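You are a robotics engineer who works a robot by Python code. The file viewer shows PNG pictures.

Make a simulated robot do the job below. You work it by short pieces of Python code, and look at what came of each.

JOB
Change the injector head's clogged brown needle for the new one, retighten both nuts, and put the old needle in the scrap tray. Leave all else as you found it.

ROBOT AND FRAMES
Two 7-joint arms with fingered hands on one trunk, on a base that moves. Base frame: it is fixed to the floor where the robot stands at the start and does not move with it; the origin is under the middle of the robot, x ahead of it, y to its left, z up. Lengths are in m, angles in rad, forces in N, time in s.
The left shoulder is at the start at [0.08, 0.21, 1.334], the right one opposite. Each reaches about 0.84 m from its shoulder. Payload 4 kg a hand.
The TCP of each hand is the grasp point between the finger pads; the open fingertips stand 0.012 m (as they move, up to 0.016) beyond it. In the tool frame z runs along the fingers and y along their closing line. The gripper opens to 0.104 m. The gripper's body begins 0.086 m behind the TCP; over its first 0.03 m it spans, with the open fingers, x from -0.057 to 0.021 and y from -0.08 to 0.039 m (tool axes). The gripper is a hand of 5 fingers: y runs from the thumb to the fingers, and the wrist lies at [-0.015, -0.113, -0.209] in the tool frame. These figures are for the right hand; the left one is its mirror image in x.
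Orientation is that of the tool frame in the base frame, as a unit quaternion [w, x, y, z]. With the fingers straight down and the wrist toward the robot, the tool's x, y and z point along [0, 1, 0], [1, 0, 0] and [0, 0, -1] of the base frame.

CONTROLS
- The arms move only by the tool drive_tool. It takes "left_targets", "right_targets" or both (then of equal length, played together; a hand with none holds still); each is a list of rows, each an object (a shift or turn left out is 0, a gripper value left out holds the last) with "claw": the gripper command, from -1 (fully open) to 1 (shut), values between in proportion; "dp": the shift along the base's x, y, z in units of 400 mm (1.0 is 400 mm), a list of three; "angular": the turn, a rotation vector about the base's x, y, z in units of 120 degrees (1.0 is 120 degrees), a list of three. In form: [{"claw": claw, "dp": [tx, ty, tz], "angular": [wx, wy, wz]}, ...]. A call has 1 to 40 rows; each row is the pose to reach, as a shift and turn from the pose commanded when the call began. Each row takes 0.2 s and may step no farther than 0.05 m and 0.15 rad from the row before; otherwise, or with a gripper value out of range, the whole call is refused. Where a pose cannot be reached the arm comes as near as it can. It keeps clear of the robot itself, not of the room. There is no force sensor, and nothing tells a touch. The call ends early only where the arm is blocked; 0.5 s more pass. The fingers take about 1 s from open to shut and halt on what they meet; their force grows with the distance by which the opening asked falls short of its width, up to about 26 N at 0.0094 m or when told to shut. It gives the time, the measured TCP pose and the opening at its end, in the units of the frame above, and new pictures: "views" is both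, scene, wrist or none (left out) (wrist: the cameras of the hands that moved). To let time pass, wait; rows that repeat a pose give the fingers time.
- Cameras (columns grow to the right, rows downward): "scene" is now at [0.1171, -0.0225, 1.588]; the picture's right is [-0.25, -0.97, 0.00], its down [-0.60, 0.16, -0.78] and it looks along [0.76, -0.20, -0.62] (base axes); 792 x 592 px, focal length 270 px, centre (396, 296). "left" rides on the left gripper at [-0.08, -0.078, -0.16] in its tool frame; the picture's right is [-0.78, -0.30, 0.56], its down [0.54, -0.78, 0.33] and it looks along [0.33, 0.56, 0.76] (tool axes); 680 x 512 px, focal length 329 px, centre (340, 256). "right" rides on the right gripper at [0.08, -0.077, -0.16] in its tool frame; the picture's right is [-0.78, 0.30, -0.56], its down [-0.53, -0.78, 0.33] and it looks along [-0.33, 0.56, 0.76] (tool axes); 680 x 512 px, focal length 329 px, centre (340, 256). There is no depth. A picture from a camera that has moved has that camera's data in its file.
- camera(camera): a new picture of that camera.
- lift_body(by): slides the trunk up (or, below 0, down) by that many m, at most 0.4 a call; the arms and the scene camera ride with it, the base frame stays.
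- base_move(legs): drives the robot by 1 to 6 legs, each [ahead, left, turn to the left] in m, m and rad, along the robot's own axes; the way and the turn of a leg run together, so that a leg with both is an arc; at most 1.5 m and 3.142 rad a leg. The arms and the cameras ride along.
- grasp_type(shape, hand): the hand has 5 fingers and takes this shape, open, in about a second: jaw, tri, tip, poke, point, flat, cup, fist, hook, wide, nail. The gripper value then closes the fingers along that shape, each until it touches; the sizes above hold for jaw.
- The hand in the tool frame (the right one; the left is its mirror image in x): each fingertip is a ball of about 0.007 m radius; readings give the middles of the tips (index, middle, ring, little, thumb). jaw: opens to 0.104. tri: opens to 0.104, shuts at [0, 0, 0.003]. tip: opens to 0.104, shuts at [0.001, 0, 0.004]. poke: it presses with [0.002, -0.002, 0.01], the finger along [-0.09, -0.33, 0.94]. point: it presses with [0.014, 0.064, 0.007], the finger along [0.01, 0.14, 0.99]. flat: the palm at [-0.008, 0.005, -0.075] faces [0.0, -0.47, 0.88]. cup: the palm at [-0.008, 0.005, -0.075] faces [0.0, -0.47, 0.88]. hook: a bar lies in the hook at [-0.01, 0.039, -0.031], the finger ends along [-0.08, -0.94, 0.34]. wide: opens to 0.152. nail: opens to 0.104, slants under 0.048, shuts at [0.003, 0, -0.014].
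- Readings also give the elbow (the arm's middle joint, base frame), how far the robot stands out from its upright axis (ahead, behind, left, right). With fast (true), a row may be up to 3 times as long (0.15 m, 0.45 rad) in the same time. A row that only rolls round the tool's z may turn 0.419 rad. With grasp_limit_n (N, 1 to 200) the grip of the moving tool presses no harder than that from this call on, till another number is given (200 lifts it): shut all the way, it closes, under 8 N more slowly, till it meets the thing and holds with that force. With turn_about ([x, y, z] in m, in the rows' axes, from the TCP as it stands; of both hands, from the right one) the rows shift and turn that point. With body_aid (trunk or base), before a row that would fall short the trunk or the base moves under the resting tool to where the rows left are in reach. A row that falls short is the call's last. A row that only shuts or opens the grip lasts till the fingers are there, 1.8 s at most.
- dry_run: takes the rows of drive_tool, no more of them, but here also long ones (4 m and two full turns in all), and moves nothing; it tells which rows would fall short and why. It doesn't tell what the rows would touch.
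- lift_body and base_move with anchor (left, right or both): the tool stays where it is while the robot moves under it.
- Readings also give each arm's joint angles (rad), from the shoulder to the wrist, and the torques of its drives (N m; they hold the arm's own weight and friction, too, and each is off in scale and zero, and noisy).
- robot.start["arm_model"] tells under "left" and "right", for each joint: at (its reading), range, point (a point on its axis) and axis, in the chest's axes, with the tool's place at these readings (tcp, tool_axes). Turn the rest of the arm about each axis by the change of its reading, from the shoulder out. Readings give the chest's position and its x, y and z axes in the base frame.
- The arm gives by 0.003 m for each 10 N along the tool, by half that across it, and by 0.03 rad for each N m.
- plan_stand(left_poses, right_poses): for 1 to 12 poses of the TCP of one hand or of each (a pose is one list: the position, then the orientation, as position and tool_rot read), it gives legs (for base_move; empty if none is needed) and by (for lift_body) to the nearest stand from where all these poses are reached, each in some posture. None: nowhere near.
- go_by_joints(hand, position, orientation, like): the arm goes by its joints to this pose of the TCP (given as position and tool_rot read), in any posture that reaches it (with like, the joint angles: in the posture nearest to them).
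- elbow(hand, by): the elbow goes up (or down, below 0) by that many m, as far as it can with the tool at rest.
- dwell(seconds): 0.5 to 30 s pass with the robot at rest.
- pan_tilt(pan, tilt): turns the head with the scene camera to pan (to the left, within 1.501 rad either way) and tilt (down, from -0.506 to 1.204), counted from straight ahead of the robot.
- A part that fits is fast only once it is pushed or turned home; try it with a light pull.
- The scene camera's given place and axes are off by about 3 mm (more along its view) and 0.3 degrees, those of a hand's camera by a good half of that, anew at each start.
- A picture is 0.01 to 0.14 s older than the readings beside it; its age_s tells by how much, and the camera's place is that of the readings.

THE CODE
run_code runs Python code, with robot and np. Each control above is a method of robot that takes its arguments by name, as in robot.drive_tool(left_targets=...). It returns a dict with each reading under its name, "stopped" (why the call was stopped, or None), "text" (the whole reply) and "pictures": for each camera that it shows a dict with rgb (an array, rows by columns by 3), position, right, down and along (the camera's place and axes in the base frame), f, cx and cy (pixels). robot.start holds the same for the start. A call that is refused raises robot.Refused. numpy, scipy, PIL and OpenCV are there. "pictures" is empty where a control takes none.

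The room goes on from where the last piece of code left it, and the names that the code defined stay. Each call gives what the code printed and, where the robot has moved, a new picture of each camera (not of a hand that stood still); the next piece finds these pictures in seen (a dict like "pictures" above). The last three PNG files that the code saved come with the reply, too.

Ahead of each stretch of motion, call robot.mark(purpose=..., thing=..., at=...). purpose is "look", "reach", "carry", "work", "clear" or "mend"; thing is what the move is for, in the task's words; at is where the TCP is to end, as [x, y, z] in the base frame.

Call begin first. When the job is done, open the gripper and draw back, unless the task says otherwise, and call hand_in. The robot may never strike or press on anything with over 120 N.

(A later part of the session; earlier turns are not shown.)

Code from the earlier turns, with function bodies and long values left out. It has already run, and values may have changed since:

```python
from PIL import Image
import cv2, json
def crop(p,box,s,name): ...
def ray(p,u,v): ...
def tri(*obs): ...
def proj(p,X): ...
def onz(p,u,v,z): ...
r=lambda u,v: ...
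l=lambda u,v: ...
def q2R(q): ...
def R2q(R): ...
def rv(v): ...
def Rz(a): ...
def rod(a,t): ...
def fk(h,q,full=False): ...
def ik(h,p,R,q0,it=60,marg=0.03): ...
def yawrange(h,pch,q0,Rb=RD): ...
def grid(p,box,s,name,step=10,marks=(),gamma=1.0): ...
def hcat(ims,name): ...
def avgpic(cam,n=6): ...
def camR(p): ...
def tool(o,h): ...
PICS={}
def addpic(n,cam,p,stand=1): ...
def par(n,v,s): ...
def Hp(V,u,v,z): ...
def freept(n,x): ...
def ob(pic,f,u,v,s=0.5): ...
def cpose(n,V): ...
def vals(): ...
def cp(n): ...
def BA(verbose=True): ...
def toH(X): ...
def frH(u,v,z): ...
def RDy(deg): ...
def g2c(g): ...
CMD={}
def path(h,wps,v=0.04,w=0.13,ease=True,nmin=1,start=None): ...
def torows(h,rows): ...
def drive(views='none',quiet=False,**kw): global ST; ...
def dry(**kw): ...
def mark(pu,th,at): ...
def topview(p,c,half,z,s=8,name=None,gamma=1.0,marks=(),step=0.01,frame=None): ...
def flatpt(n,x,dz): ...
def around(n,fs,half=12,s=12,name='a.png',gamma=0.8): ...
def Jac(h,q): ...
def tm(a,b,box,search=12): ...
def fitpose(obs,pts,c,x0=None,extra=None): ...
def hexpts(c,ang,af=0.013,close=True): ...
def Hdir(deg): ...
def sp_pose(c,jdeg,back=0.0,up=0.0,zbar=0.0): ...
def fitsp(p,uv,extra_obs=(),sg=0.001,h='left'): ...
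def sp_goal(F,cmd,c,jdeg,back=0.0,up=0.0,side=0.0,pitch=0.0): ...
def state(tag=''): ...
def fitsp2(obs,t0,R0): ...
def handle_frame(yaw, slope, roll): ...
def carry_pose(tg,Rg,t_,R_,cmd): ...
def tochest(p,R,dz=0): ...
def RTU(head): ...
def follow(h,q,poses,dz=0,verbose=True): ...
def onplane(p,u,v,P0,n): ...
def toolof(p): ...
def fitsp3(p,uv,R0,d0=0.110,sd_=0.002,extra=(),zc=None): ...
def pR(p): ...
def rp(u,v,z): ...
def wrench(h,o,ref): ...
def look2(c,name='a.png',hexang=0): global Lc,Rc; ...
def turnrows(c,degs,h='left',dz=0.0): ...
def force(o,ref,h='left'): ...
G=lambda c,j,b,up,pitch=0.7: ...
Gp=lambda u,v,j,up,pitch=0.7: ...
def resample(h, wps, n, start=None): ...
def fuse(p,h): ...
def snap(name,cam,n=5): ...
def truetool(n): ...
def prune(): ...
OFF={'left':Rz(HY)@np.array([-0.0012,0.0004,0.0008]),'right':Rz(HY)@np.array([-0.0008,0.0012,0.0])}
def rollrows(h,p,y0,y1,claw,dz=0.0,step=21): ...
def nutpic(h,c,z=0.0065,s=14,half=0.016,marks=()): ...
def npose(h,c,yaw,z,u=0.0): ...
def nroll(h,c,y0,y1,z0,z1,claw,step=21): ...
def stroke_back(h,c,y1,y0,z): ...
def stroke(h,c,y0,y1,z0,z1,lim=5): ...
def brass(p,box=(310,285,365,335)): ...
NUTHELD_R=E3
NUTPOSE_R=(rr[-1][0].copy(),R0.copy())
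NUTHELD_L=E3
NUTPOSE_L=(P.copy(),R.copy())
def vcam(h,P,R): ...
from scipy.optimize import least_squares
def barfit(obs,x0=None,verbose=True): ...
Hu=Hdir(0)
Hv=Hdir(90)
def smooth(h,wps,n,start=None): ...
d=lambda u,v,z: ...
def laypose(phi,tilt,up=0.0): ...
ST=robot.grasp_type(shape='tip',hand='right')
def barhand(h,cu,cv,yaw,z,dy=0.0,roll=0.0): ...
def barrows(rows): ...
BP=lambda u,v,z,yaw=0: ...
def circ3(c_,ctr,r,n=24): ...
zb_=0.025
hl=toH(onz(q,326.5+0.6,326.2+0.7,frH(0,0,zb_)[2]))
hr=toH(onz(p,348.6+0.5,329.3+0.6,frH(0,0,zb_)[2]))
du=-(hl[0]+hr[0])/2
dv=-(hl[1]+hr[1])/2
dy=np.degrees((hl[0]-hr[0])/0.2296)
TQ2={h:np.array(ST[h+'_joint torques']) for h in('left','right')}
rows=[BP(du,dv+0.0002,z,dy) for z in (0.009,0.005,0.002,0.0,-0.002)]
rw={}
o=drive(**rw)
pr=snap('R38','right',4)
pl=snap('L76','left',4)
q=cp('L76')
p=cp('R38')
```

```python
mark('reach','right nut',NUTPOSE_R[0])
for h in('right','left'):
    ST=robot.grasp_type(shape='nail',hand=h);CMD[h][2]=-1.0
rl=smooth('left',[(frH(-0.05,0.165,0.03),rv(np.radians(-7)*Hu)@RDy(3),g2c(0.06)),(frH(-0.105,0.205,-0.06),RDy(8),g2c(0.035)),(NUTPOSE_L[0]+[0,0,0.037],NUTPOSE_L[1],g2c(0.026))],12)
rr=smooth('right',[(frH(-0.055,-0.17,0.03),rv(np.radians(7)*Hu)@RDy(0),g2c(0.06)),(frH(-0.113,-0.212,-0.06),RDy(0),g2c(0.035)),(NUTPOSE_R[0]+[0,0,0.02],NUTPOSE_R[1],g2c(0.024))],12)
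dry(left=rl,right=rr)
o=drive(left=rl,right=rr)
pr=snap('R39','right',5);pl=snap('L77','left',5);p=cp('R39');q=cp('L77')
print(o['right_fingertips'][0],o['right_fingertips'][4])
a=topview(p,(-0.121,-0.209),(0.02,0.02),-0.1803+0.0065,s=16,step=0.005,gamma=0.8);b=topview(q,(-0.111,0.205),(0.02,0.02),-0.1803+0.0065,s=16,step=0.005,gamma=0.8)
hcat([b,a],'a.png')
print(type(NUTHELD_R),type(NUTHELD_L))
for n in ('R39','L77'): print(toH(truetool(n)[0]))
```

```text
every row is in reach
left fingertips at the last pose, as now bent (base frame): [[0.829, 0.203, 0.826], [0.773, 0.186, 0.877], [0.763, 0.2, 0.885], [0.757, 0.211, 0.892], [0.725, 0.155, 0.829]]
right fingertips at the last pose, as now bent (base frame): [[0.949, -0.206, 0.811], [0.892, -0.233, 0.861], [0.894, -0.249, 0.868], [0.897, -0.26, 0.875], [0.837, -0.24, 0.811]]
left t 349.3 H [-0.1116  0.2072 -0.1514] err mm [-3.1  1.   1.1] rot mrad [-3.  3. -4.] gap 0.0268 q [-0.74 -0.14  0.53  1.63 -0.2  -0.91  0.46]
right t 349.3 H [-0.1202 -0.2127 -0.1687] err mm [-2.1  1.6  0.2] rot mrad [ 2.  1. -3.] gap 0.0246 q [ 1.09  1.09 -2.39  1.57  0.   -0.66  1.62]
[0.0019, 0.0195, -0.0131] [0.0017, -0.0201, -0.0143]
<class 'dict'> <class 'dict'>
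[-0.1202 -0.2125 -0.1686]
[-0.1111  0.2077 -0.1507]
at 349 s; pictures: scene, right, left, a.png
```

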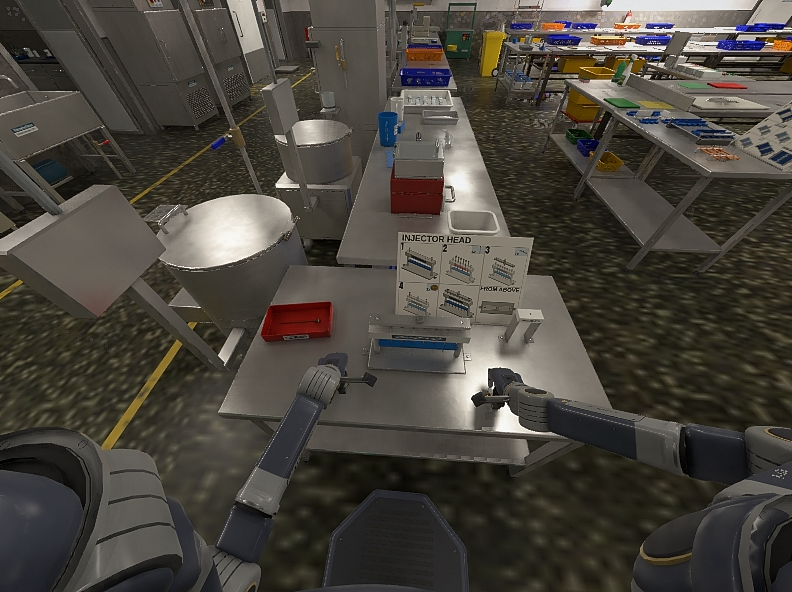

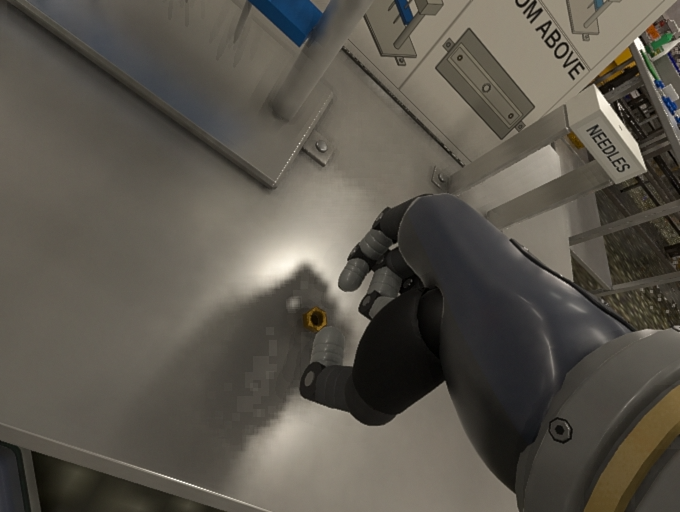

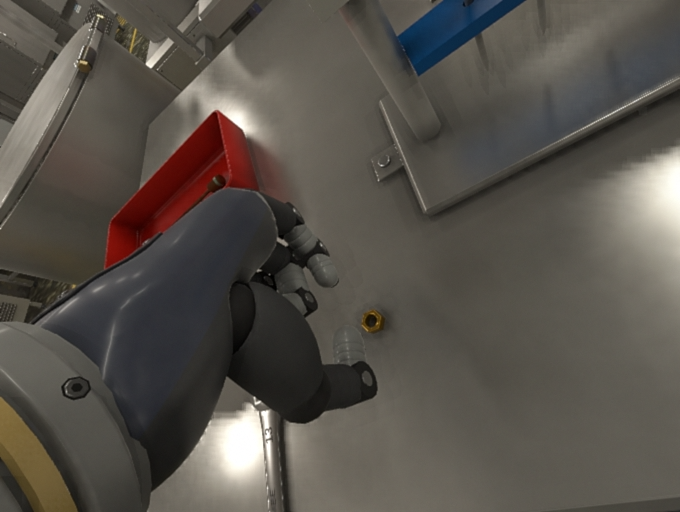

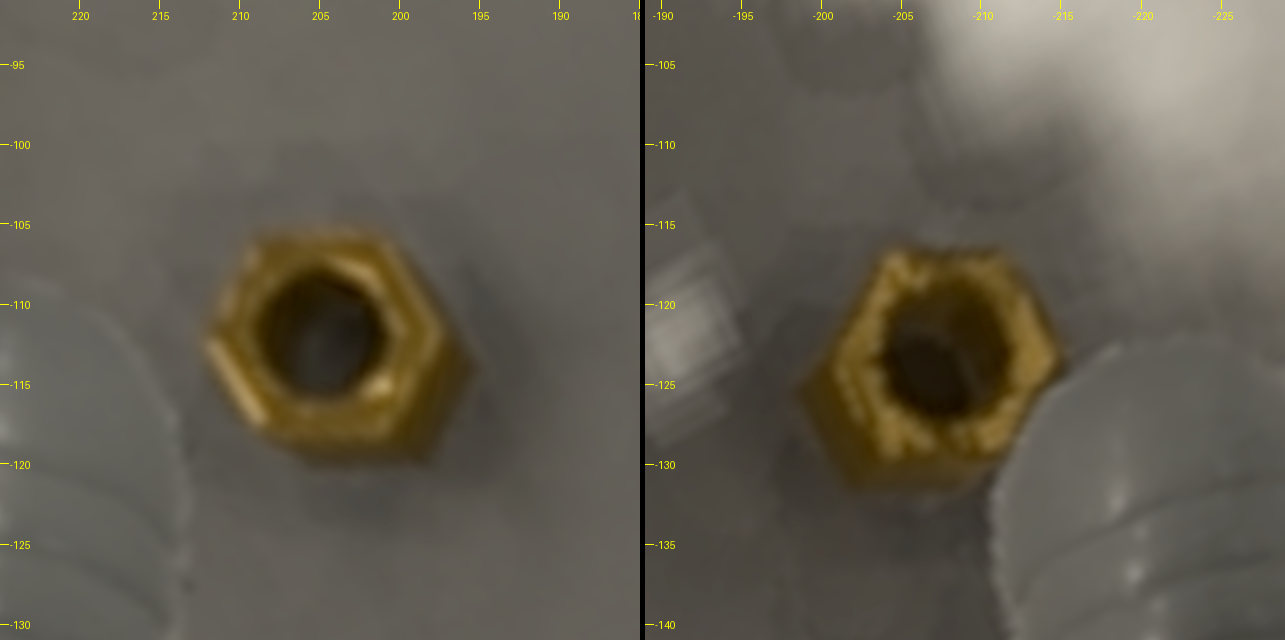

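```python
P,R,c=CMD['right'];Pn=P+0.0017*Hv-0.0014*Hu;Pn[2]=0.7930;Rn=RDy(3)
TQR=np.array(ST['right_joint torques'])
o=drive(right=[(Pn+[0,0,0.012],Rn,g2c(0.024)),(Pn+[0,0,0.004],Rn,g2c(0.024)),(Pn,Rn,g2c(0.024))])
print(o['right_fingertips'][0],o['right_fingertips'][4],force(o,TQR,'right'))
pr0=snap('R40','right',3)
o=drive(right=[(Pn,Rn,1.0)],grasp_limit_n=5)
print(o['right_fingertips'][0],o['right_fingertips'][4],force(o,TQR,'right'))
pr=snap('R41','right',3)
B=(300,270,380,350)
hcat([grid(pr0,B,5.5,None),grid(pr,B,5.5,None),grid(NUTHELD_R,B,5.5,None)],'a.png');
```

```text
right t 350.1 H [-0.1209 -0.2109 -0.1884] err mm [-1.4  1.7  0.2] rot mrad [5. 4. 1.] gap 0.0246 q [ 1.08  1.05 -2.4   1.5  -0.04 -0.58  1.6 ]
[0.0019, 0.0195, -0.0131] [0.0017, -0.0201, -0.0143] [-2.  -0.3  2.6]
right t 351.6 H [-0.1211 -0.2106 -0.1883] err mm [-1.6  2.   0.3] rot mrad [4. 1. 1.] gap 0.009 q [ 1.08  1.04 -2.4   1.5  -0.04 -0.59  1.6 ]
[0.0033, 0.0101, -0.0131] [0.0028, -0.0138, -0.0148] [-1.3 -0.3  0.2]
at 352 s; pictures: scene, right, a.png
```

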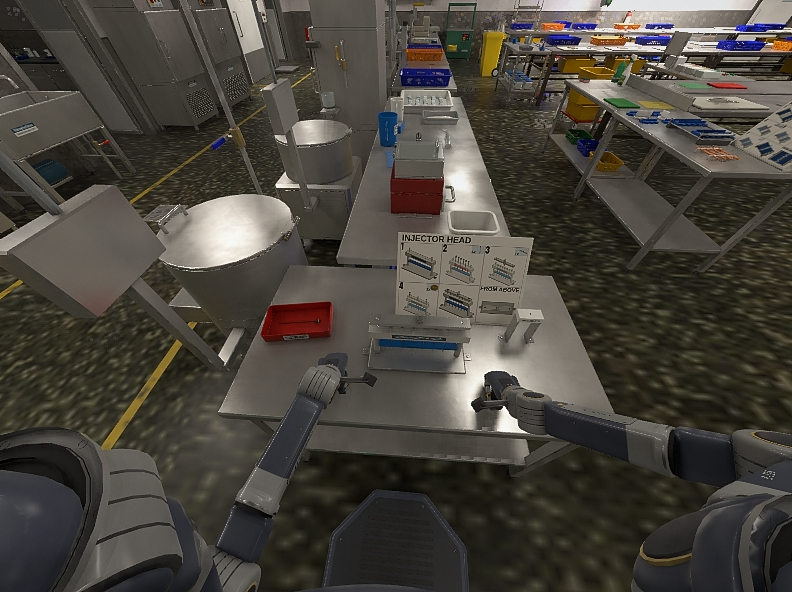

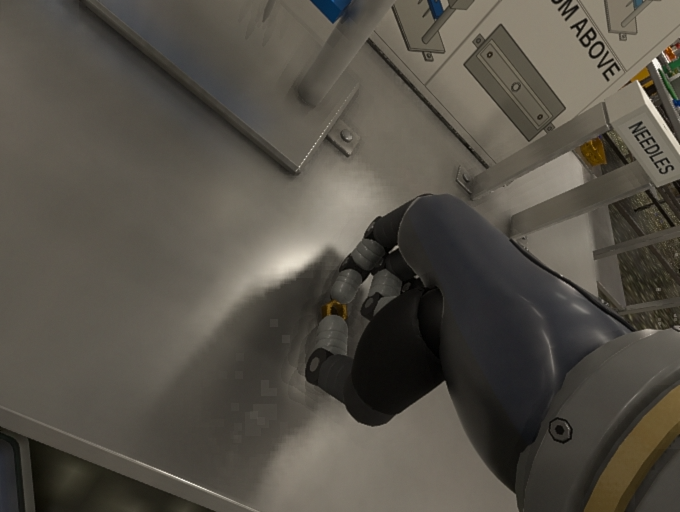

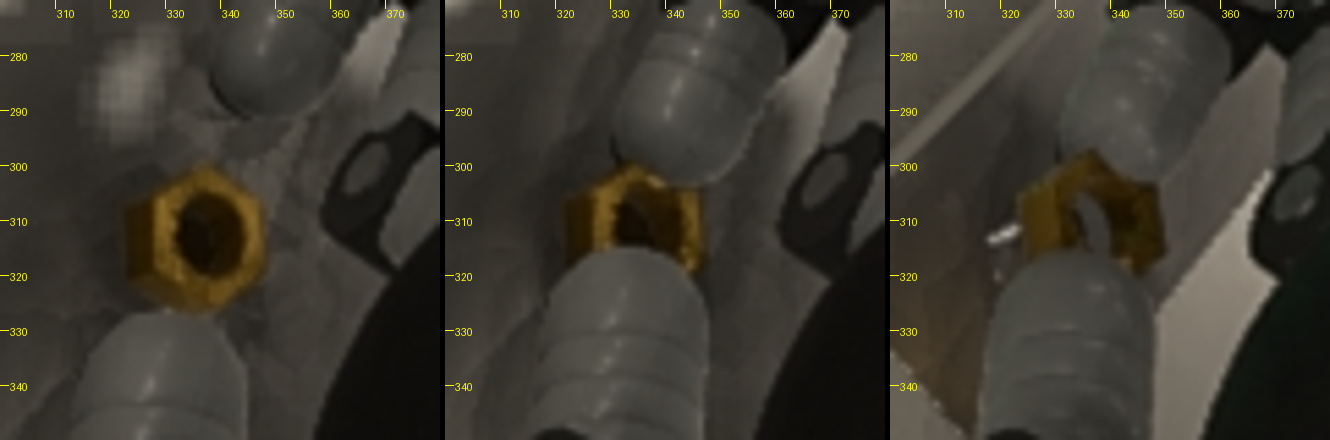

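```python
mark('carry','right nut',frH(0,-0.1148,0.0))
o=drive(right=[(Pn+[0,0,z],Rn,1.0) for z in (0.004,0.012,0.02)])
print(o['right_fingertips'][0],o['right_fingertips'][4])
pr2=snap('R42','right',4)
B=(312,288,362,338)
hcat([grid(pr,B,9,None,5,gamma=0.7),grid(pr2,B,9,None,5,gamma=0.7),grid(NUTHELD_R,B,9,None,5,gamma=0.7)],'a.png');
```

```text
right t 352.6 H [-0.1205 -0.2113 -0.168 ] err mm [-1.   1.3  0.6] rot mrad [3. 2. 1.] gap 0.0079 q [ 1.08  1.11 -2.4   1.58  0.   -0.62  1.6 ]
[0.0046, 0.0104, -0.0133] [0.0028, -0.0138, -0.0148]
at 353 s; pictures: scene, right, a.png
```

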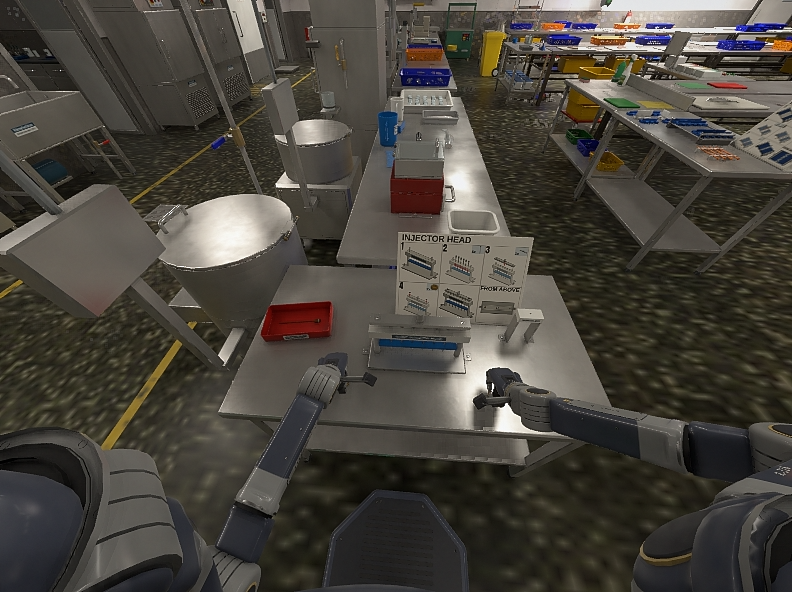

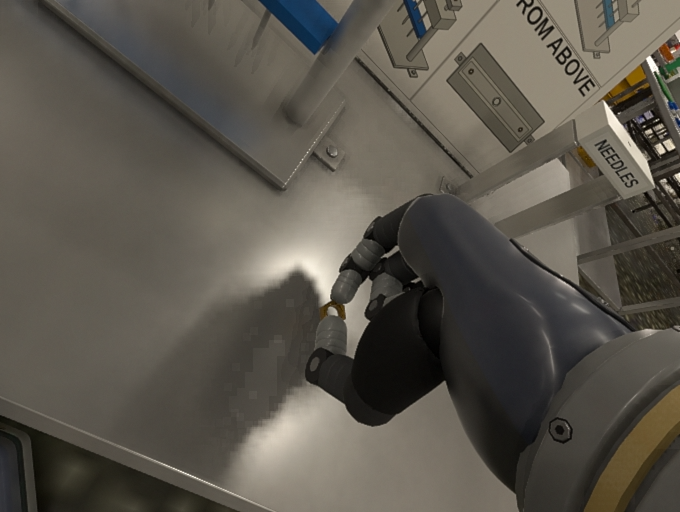

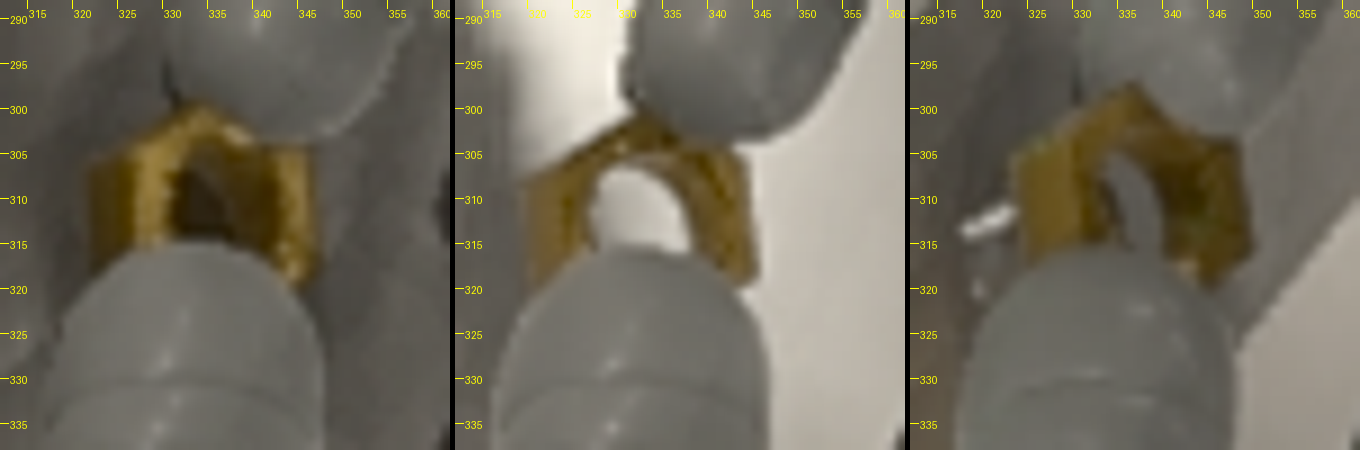

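```python
from scipy.optimize import minimize
def toolcam(h):
    return vcam(h,np.zeros(3),np.eye(3))
def projN(c,X):
    d=X-c['position'];z=d@c['along'];return np.c_[340+329.2*(d@c['right'])/z,256+329.2*(d@c['down'])/z]
def nutgeo(x,af=0.013,hh=0.0065,bore=0.0041):
    # x: centre (tool frame), tilt about tool x,y, spin ; nut axis = tool z at rest
    Rn_=rv(np.array([x[3],x[4],0]))@Rz(x[5]);a=np.radians(60*np.arange(6));b=np.linspace(0,2*np.pi,32,endpoint=False)
    r_=af/np.sqrt(3);G=lambda r,an,z:x[:3]+np.c_[r*np.cos(an),r*np.sin(an),np.full(len(an),z)]@Rn_.T
    return G(r_,a,-hh/2),G(r_,a,hh/2),G(bore,b,-hh/2),G(bore,b,hh/2)
def nutmask(c,x,box,s=8,**k):
    t_,b_,bt,bb=[(projN(c,g)-box[:2])*s for g in nutgeo(x,**k)];W,Hh=(box[2]-box[0])*s,(box[3]-box[1])*s
    def F(P_):
        m=np.zeros((Hh,W),np.uint8);cv2.fillConvexPoly(m,np.round((P_-0.5)*16).astype(np.int32),255,cv2.LINE_AA,4);return m/255.
    hull=cv2.convexHull(np.r_[t_,b_].astype(np.float32))[:,0]
    m=F(hull)*(1-F(bt)*F(bb))
    return cv2.GaussianBlur(m,(0,0),0.55*s).reshape(Hh//s,s,W//s,s).mean((1,3))
def nutness(p,box):
    a=p['rgb'][box[1]:box[3],box[0]:box[2]].astype(float)
    return (a[...,0]-a[...,2])/(a[...,0]+a[...,2]+8)
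def nutdraw(p,h,x,box,s=12,**k):
    c=toolcam(h);g=[projN(c,q_) for q_ in nutgeo(x,**k)];cl=lambda a:np.r_[a,a[:1]]
    return grid(p,box,s,None,5,marks=[cl(g[0]),cl(g[1]),cl(g[2]),cl(g[3])],gamma=0.7)
B=np.array([314,292,356,332])
ims=[Image.fromarray((np.clip(nutness(p_,B),0,1)*255).astype(np.uint8)).resize((420,400),Image.NEAREST).convert('RGB') for p_ in (PICS['R40'][1],pr2,NUTHELD_R)]
hcat(ims,'a.png')
t,Rt=truetool('R40');p=cp('R40')
X=onz(p,337.7,312.3,frH(0,0,-0.1745)[2]);print(Rt.T@(X-t))
x0=np.r_[Rt.T@(X-t)+[0,0,0.00325],0,0,0]
hcat([nutdraw(PICS['R40'][1],'right',x0,B,14)],'b.png');
```

```text
[ 0.0029 -0.0019 -0.0135]
at 353 s; pictures: a.png, b.png
```

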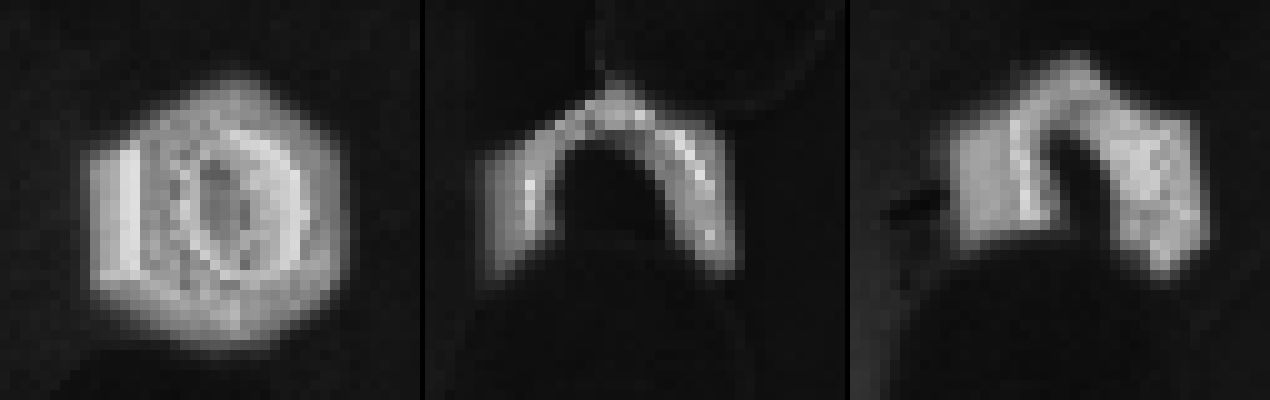

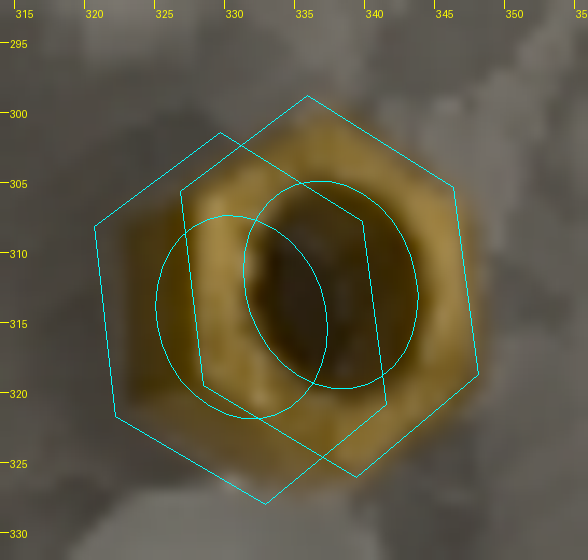

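```python
def nutfit(p,h,x0,box,occ,fix='y',thr=(0.16,0.36),prior=None,**k):
    c=toolcam(h);obs=np.clip((nutness(p,box)-thr[0])/(thr[1]-thr[0]),0,1)
    w=np.ones(obs.shape,np.uint8)
    for poly in occ: cv2.fillPoly(w,[np.round(np.array(poly)-box[:2]-0.5).astype(np.int32)],0)
    sc=np.array([.001,.001,.001,.1,.1,.1]);fi={'y':1,'z':2}[fix]
    def res(v):
        x=x0+v*sc;m=np.clip((nutmask(c,x,box,**k)-0.25)/0.5,0,1)
        return np.r_[((m-obs)*w).ravel(),v[fi]*3,0.05*v]
    s=least_squares(res,np.zeros(6),diff_step=None,jac=lambda v:np.stack([(res(v+0.08*e)-res(v-0.08*e))/0.16 for e in np.eye(6)],1),max_nfev=30)
    x=x0+s.x*sc;print('centre mm',(x[:3]*1e3).round(1),'tilt x,y spin deg',np.degrees(x[3:]).round(1),'cost',round(s.cost,1))
    return x
thumbR=[(314,326),(320,319),(324,316.3),(329,314.3),(335,314.5),(340,317),(344,321),(347,327),(347,335),(314,335)]
idxR=[(329,290),(330,298),(333,301.5),(338,304),(344,304.5),(349,303),(356,296),(356,290)]
ims=[]
for hh_ in (0.0058,0.0065):
    x42=nutfit(pr2,'right',np.array([0.0037,-0.0017,-0.0105,0,-0.2,0.0]),B,[thumbR,idxR],hh=hh_,bore=0.0040);ims.append(nutdraw(pr2,'right',x42,B,8,hh=hh_,bore=0.004))
    x41=nutfit(NUTHELD_R,'right',np.array([0.003,-0.0015,-0.012,0,0,0.0]),B,[np.array(thumbR)+[1,0.5],np.array(idxR)+[2,-1]],hh=hh_,bore=0.0040);ims.append(nutdraw(NUTHELD_R,'right',x41,B,8,hh=hh_,bore=0.004))
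hcat(ims,'a.png');
```

```text
centre mm [ 2.6 -1.6 -7.7] tilt x,y spin deg [-18.  -18.3   1.1] cost 7.7
centre mm [  3.6  -1.3 -13.5] tilt x,y spin deg [ 4.9 -3.2  3.8] cost 6.3
centre mm [ 2.6 -1.6 -7.6] tilt x,y spin deg [-20.2 -19.8   0.2] cost 7.7
centre mm [  3.4  -1.2 -13.1] tilt x,y spin deg [ 2.4 -4.3  4. ] cost 9.8
at 353 s; pictures: a.png
```

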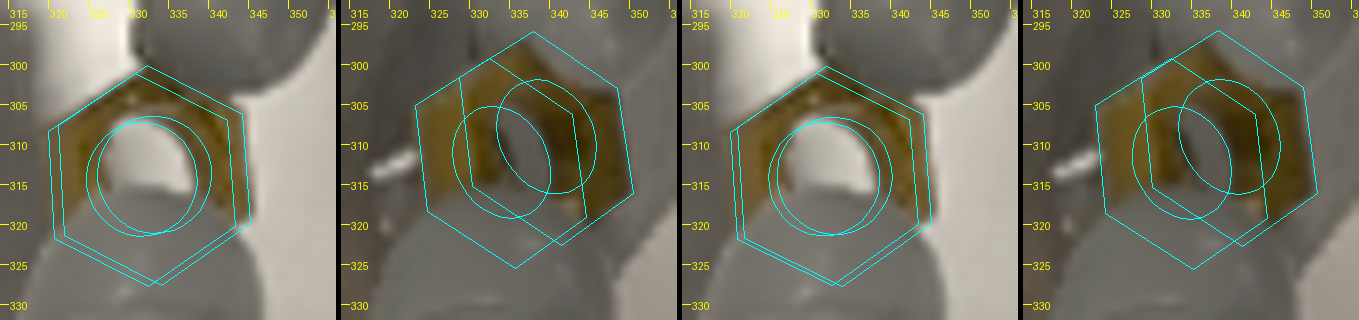

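```python
mark('mend','right nut',Pn)
tipc=np.array([0.003,-0.0017,-0.014]);Rp=rv(np.radians(-3)*Hdir(93))@Rn
Pp=Pn+Rn@tipc-Rp@tipc+[0,0,-0.0022]
TQR=np.array(ST['right_joint torques'])
o=drive(right=[(Pp+[0,0,0.012],Rp,1.0),(Pp+[0,0,0.005],Rp,1.0),(Pp+[0,0,0.002],Rp,1.0),(Pp,Rp,1.0)])
print(o['right_fingertips'][0],o['right_fingertips'][4],force(o,TQR,'right'))
pr=snap('R43','right',4);t,Rt=truetool('R43');tp=np.array(ST['right_fingertips']);print(toH(t+Rt@tp[0]),toH(t+Rt@tp[4]))
Bv=(312,288,362,338)
hcat([grid(PICS['R41'][1],Bv,9,None,5,gamma=0.7),grid(pr,Bv,9,None,5,gamma=0.7),grid(NUTHELD_R,Bv,9,None,5,gamma=0.7)],'a.png');
```

```text
right t 353.7 H [-0.1192 -0.2106 -0.1872] err mm [-0.5  2.   3.5] rot mrad [ 4. -6.  2.] gap 0.0087 q [ 1.15  1.   -2.4   1.5  -0.18 -0.58  1.64]
[0.0037, 0.0111, -0.0133] [0.0032, -0.0123, -0.0165] [ 0.1  0.2 -4. ]
[-0.1104 -0.2063 -0.1736] [-0.1339 -0.2081 -0.1717]
at 354 s; pictures: scene, right, a.png
```

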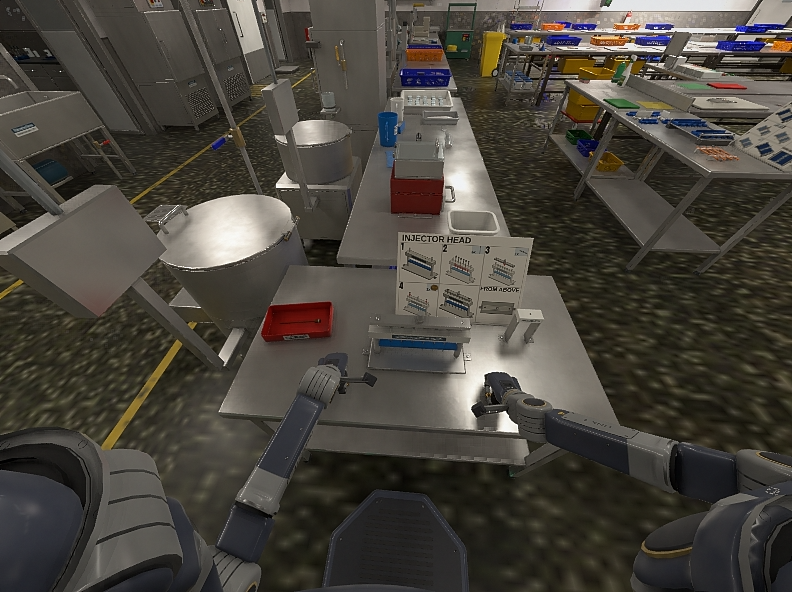

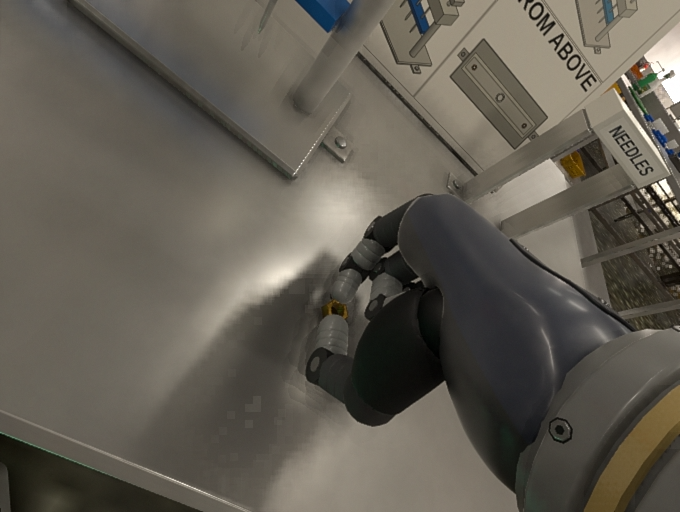

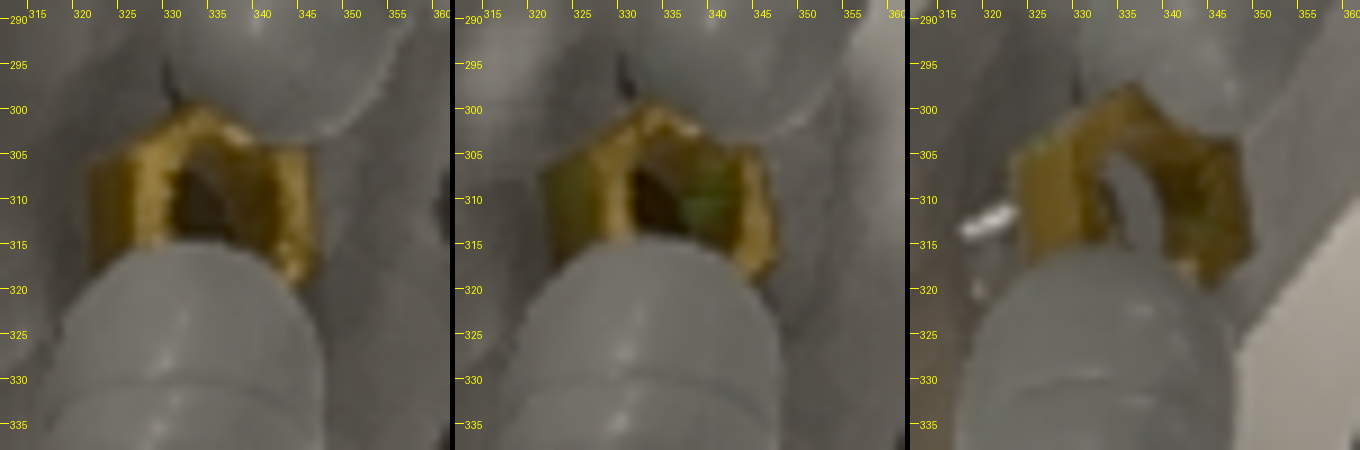

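```python
o=drive(right=[(Pp,Rp,g2c(0.015)),(Pp,Rp,g2c(0.022)),(Pp,Rp,g2c(0.022))])
pr0=snap('R44','right',3);t,Rt=truetool('R44');tp=np.array(ST['right_fingertips']);print(tp[0],tp[4],toH(t+Rt@tp[0]),toH(t+Rt@tp[4]),force(o,TQR,'right'))
X=onz(cp('R44'),337.7,312.3,frH(0,0,-0.1745)[2])
Bv=(302,278,372,348)
hcat([grid(PICS['R40'][1],Bv,9,None,5,gamma=0.7),grid(pr0,Bv,9,None,5,gamma=0.7)],'a.png');
```

```text
right t 355.4 H [-0.1187 -0.2103 -0.1871] err mm [0.  2.2 3.6] rot mrad [ 6. -4.  1.] gap 0.0261 q [ 1.15  1.   -2.4   1.5  -0.18 -0.58  1.64]
[ 0.002   0.0191 -0.0138] [ 0.002  -0.0208 -0.0152] [-0.1011 -0.2069 -0.1729] [-0.141  -0.209  -0.1737] [-2.7 -1.  -2.2]
at 355 s; pictures: scene, right, a.png
```

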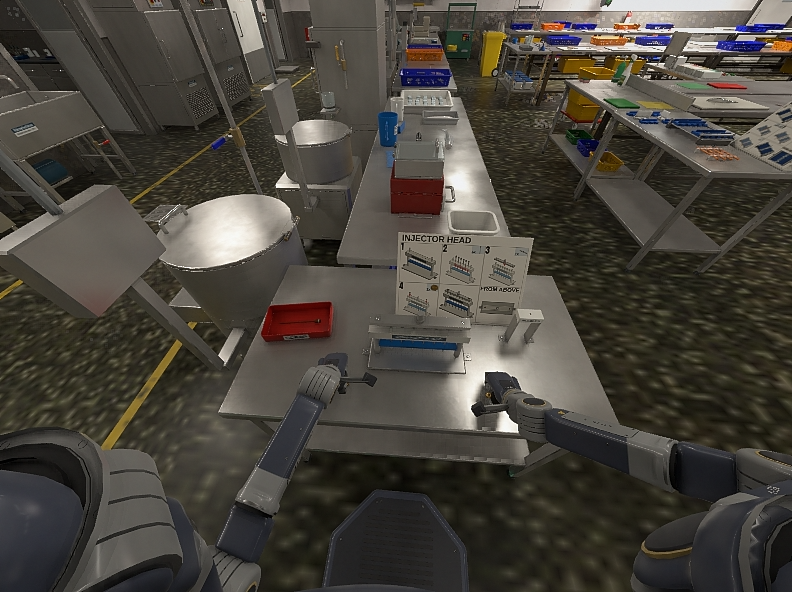

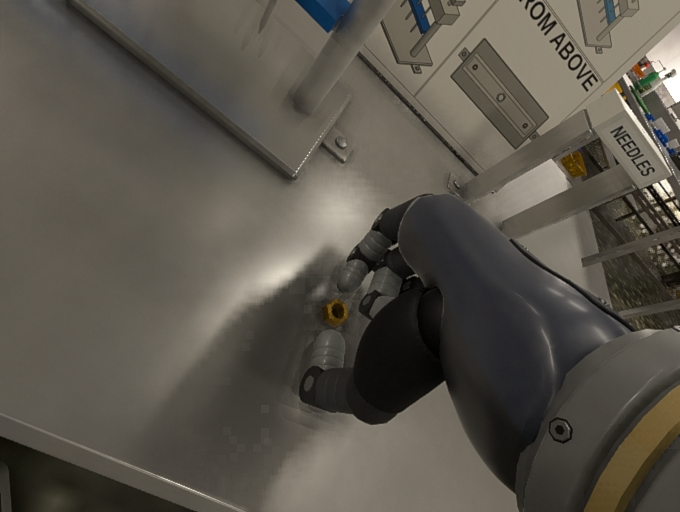

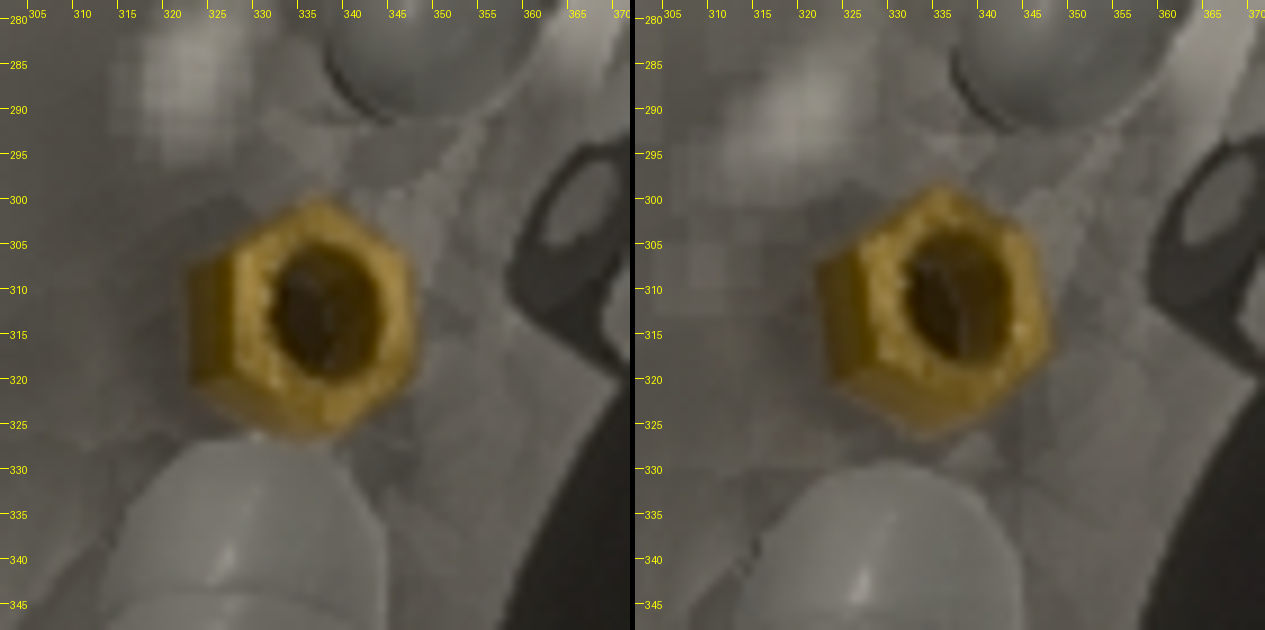

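```python
mark('reach','right nut',Pp)
o=drive(right=[(Pp,Rp,1.0)],grasp_limit_n=5)
pr=snap('R45','right',3);t,Rt=truetool('R45');tp=np.array(ST['right_fingertips']);print(tp[0],tp[4],toH(t+Rt@tp[0]),toH(t+Rt@tp[4]),force(o,TQR,'right'))
Bv=(312,288,362,338)
hcat([grid(PICS['R41'][1],Bv,9,None,5,gamma=0.7),grid(pr,Bv,9,None,5,gamma=0.7),grid(NUTHELD_R,Bv,9,None,5,gamma=0.7)],'a.png');
```

```text
right t 356.9 H [-0.1195 -0.2108 -0.1877] err mm [-0.7  1.7  3. ] rot mrad [ 4. -6.  2.] gap 0.0087 q [ 1.15  1.   -2.4   1.5  -0.18 -0.58  1.64]
[ 0.0042  0.0108 -0.0133] [ 0.0033 -0.0139 -0.0148] [-0.1104 -0.2062 -0.1744] [-0.135  -0.2084 -0.1743] [-0.5 -0.  -2.3]
at 357 s; pictures: scene, right, a.png
```

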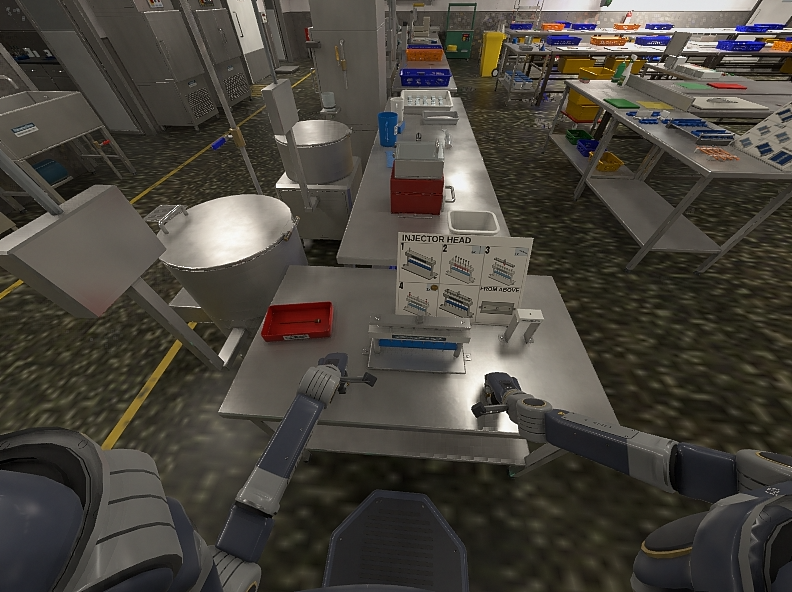

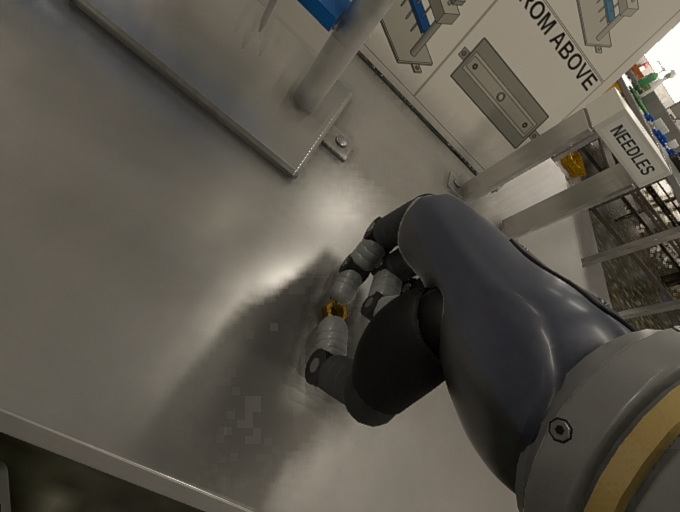

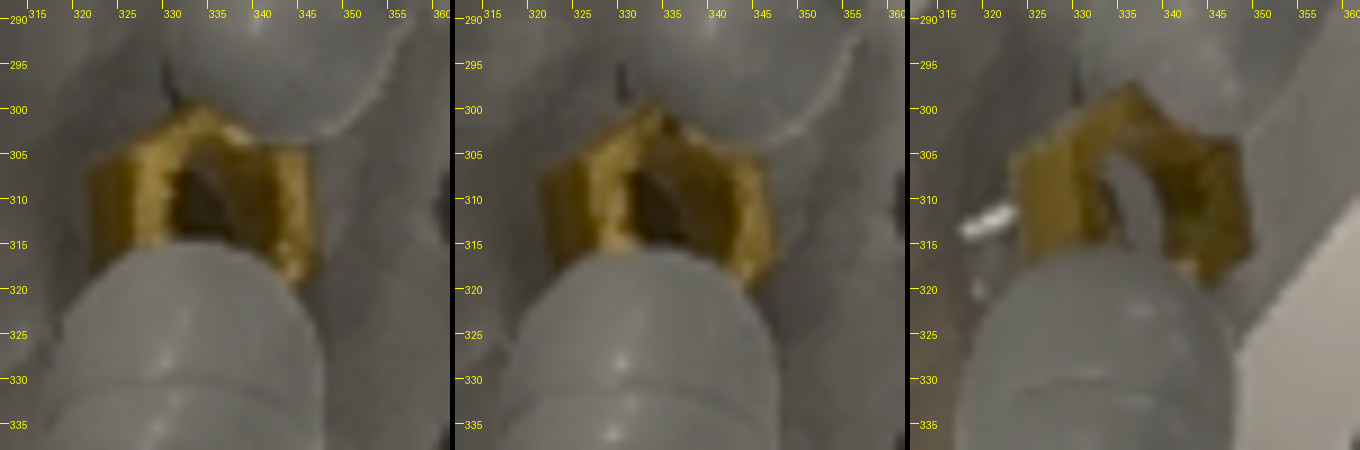

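```python
mark('carry','right nut',frH(0,-0.1148,0.0))
o=drive(right=[(Pp+[0,0,z],Rp,1.0) for z in (0.004,0.009,0.016)])
print(o['right_fingertips'][0],o['right_fingertips'][4])
pr2=snap('R46','right',4)
x46=nutfit(pr2,'right',np.array([0.0037,-0.0017,-0.0105,0,-0.05,0.0]),B,[thumbR,idxR],hh=0.006,bore=0.0040)
hcat([grid(pr,B,10,None,5,gamma=0.7),grid(pr2,B,10,None,5,gamma=0.7),nutdraw(pr2,'right',x46,B,10,hh=0.006,bore=0.004)],'a.png');
```

```text
right t 358.0 H [-0.1194 -0.2112 -0.1744] err mm [-0.6  1.4  0.3] rot mrad [ 3. -4.  1.] gap 0.0079 q [ 1.16  1.03 -2.4   1.55 -0.15 -0.61  1.62]
[0.0042, 0.0108, -0.0133] [0.0033, -0.0139, -0.0148]
centre mm [ 2.7 -1.5 -9.4] tilt x,y spin deg [-3.1 -2.4 -0.9] cost 5.1
at 358 s; pictures: scene, right, a.png
```

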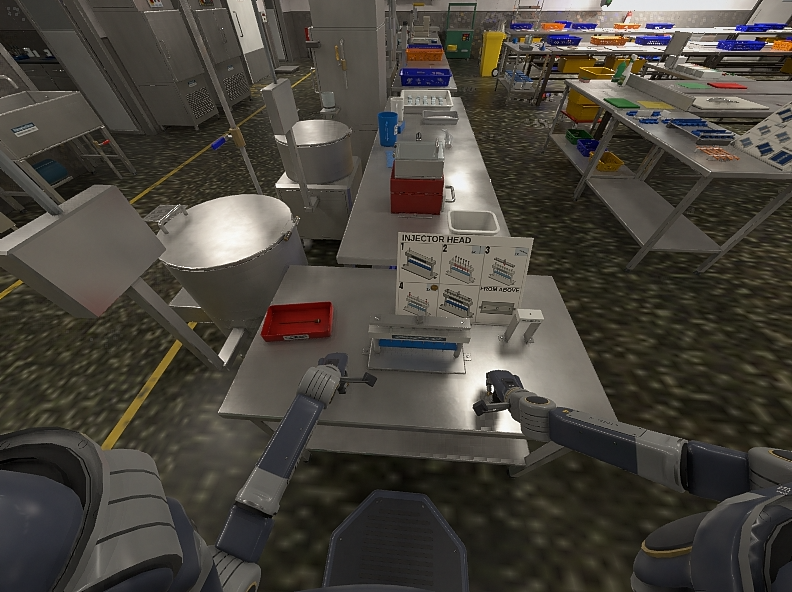

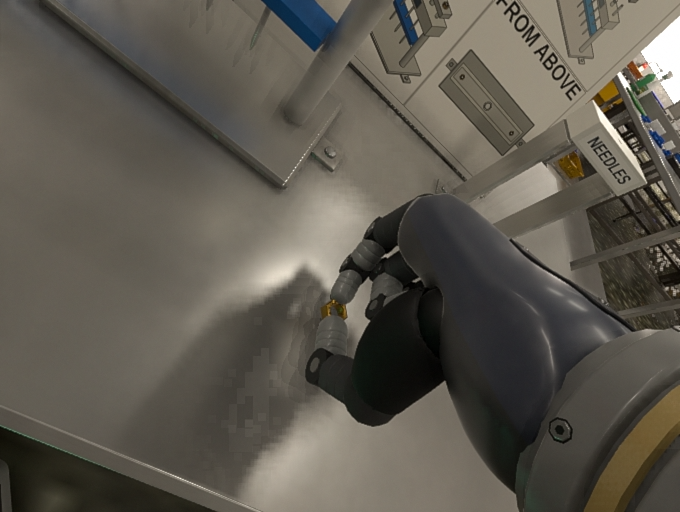

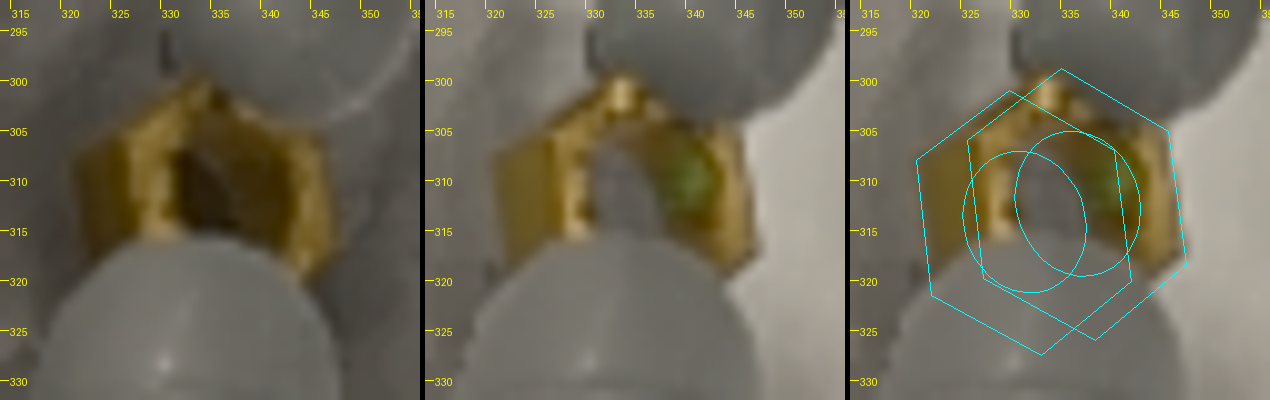

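```python
NC={'right':np.array([0.0028,-0.0016,-0.0097])}
def nutpose(h,yaw,zc,du=0,dv=0,tilt=None):
    """command pose putting the held nut's centre at height zc over the stud"""
    R=RDy(yaw)
    if tilt is not None: R=R@rv(-np.array([tilt[0],tilt[1],0]))
    return frH(du,(0.1148 if h=='left' else -0.1148)+dv,zc)-R@NC[h]-OFF[h],R
Ph,Rh=nutpose('right',108,0.0165)
rr=smooth('right',[(frH(-0.116,-0.208,-0.10),RDy(22),1.0),(frH(-0.09,-0.185,-0.005),RDy(52),1.0),(frH(-0.035,-0.14,0.028),RDy(85),1.0),(Ph+[0,0,0.012],RDy(103),1.0),(Ph,Rh,1.0)],20)
dry(right=rr)
o=drive(right=rr)
print(o['right_fingertips'][0],o['right_fingertips'][4],o['right joints allow a turn about the tool\'s z of'] if 'right joints allow a turn about the tool\'s z of' in o else '')
pr=snap('R47','right',5);p=cp('R47')
x47=nutfit(pr,'right',x46,B,[thumbR,idxR],hh=0.006,bore=0.0040)
hcat([grid(pr,(295,285,365,345),9,None,5,gamma=0.7,marks=[circ3(p,(0,-0.1148,0.0072),0.003),circ3(p,(0,-0.1148,0.0),0.0048)]),nutdraw(pr,'right',x47,B,12,hh=0.006,bore=0.004)],'a.png');
```

```text
every row is in reach
right fingertips at the last pose, as now bent (base frame): [[0.971, -0.085, 1.001], [0.989, -0.089, 1.045], [1.004, -0.081, 1.052], [1.014, -0.076, 1.057], [0.986, -0.104, 1.003]]
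right t 363.4 H [ 0.0048 -0.1108  0.0066] err mm [1.4 2.9 0.1] rot mrad [4. 2. 4.] gap 0.0079 q [ 0.45  1.31 -1.58  0.75  2.06 -1.41 -1.7 ]
[0.0042, 0.0108, -0.0133] [0.0034, -0.0137, -0.0143] [1.047, -0.698]
centre mm [ 2.3 -1.4 -8. ] tilt x,y spin deg [-4.8 -9.5  1.6] cost 3.5
at 363 s; pictures: scene, right, a.png
```

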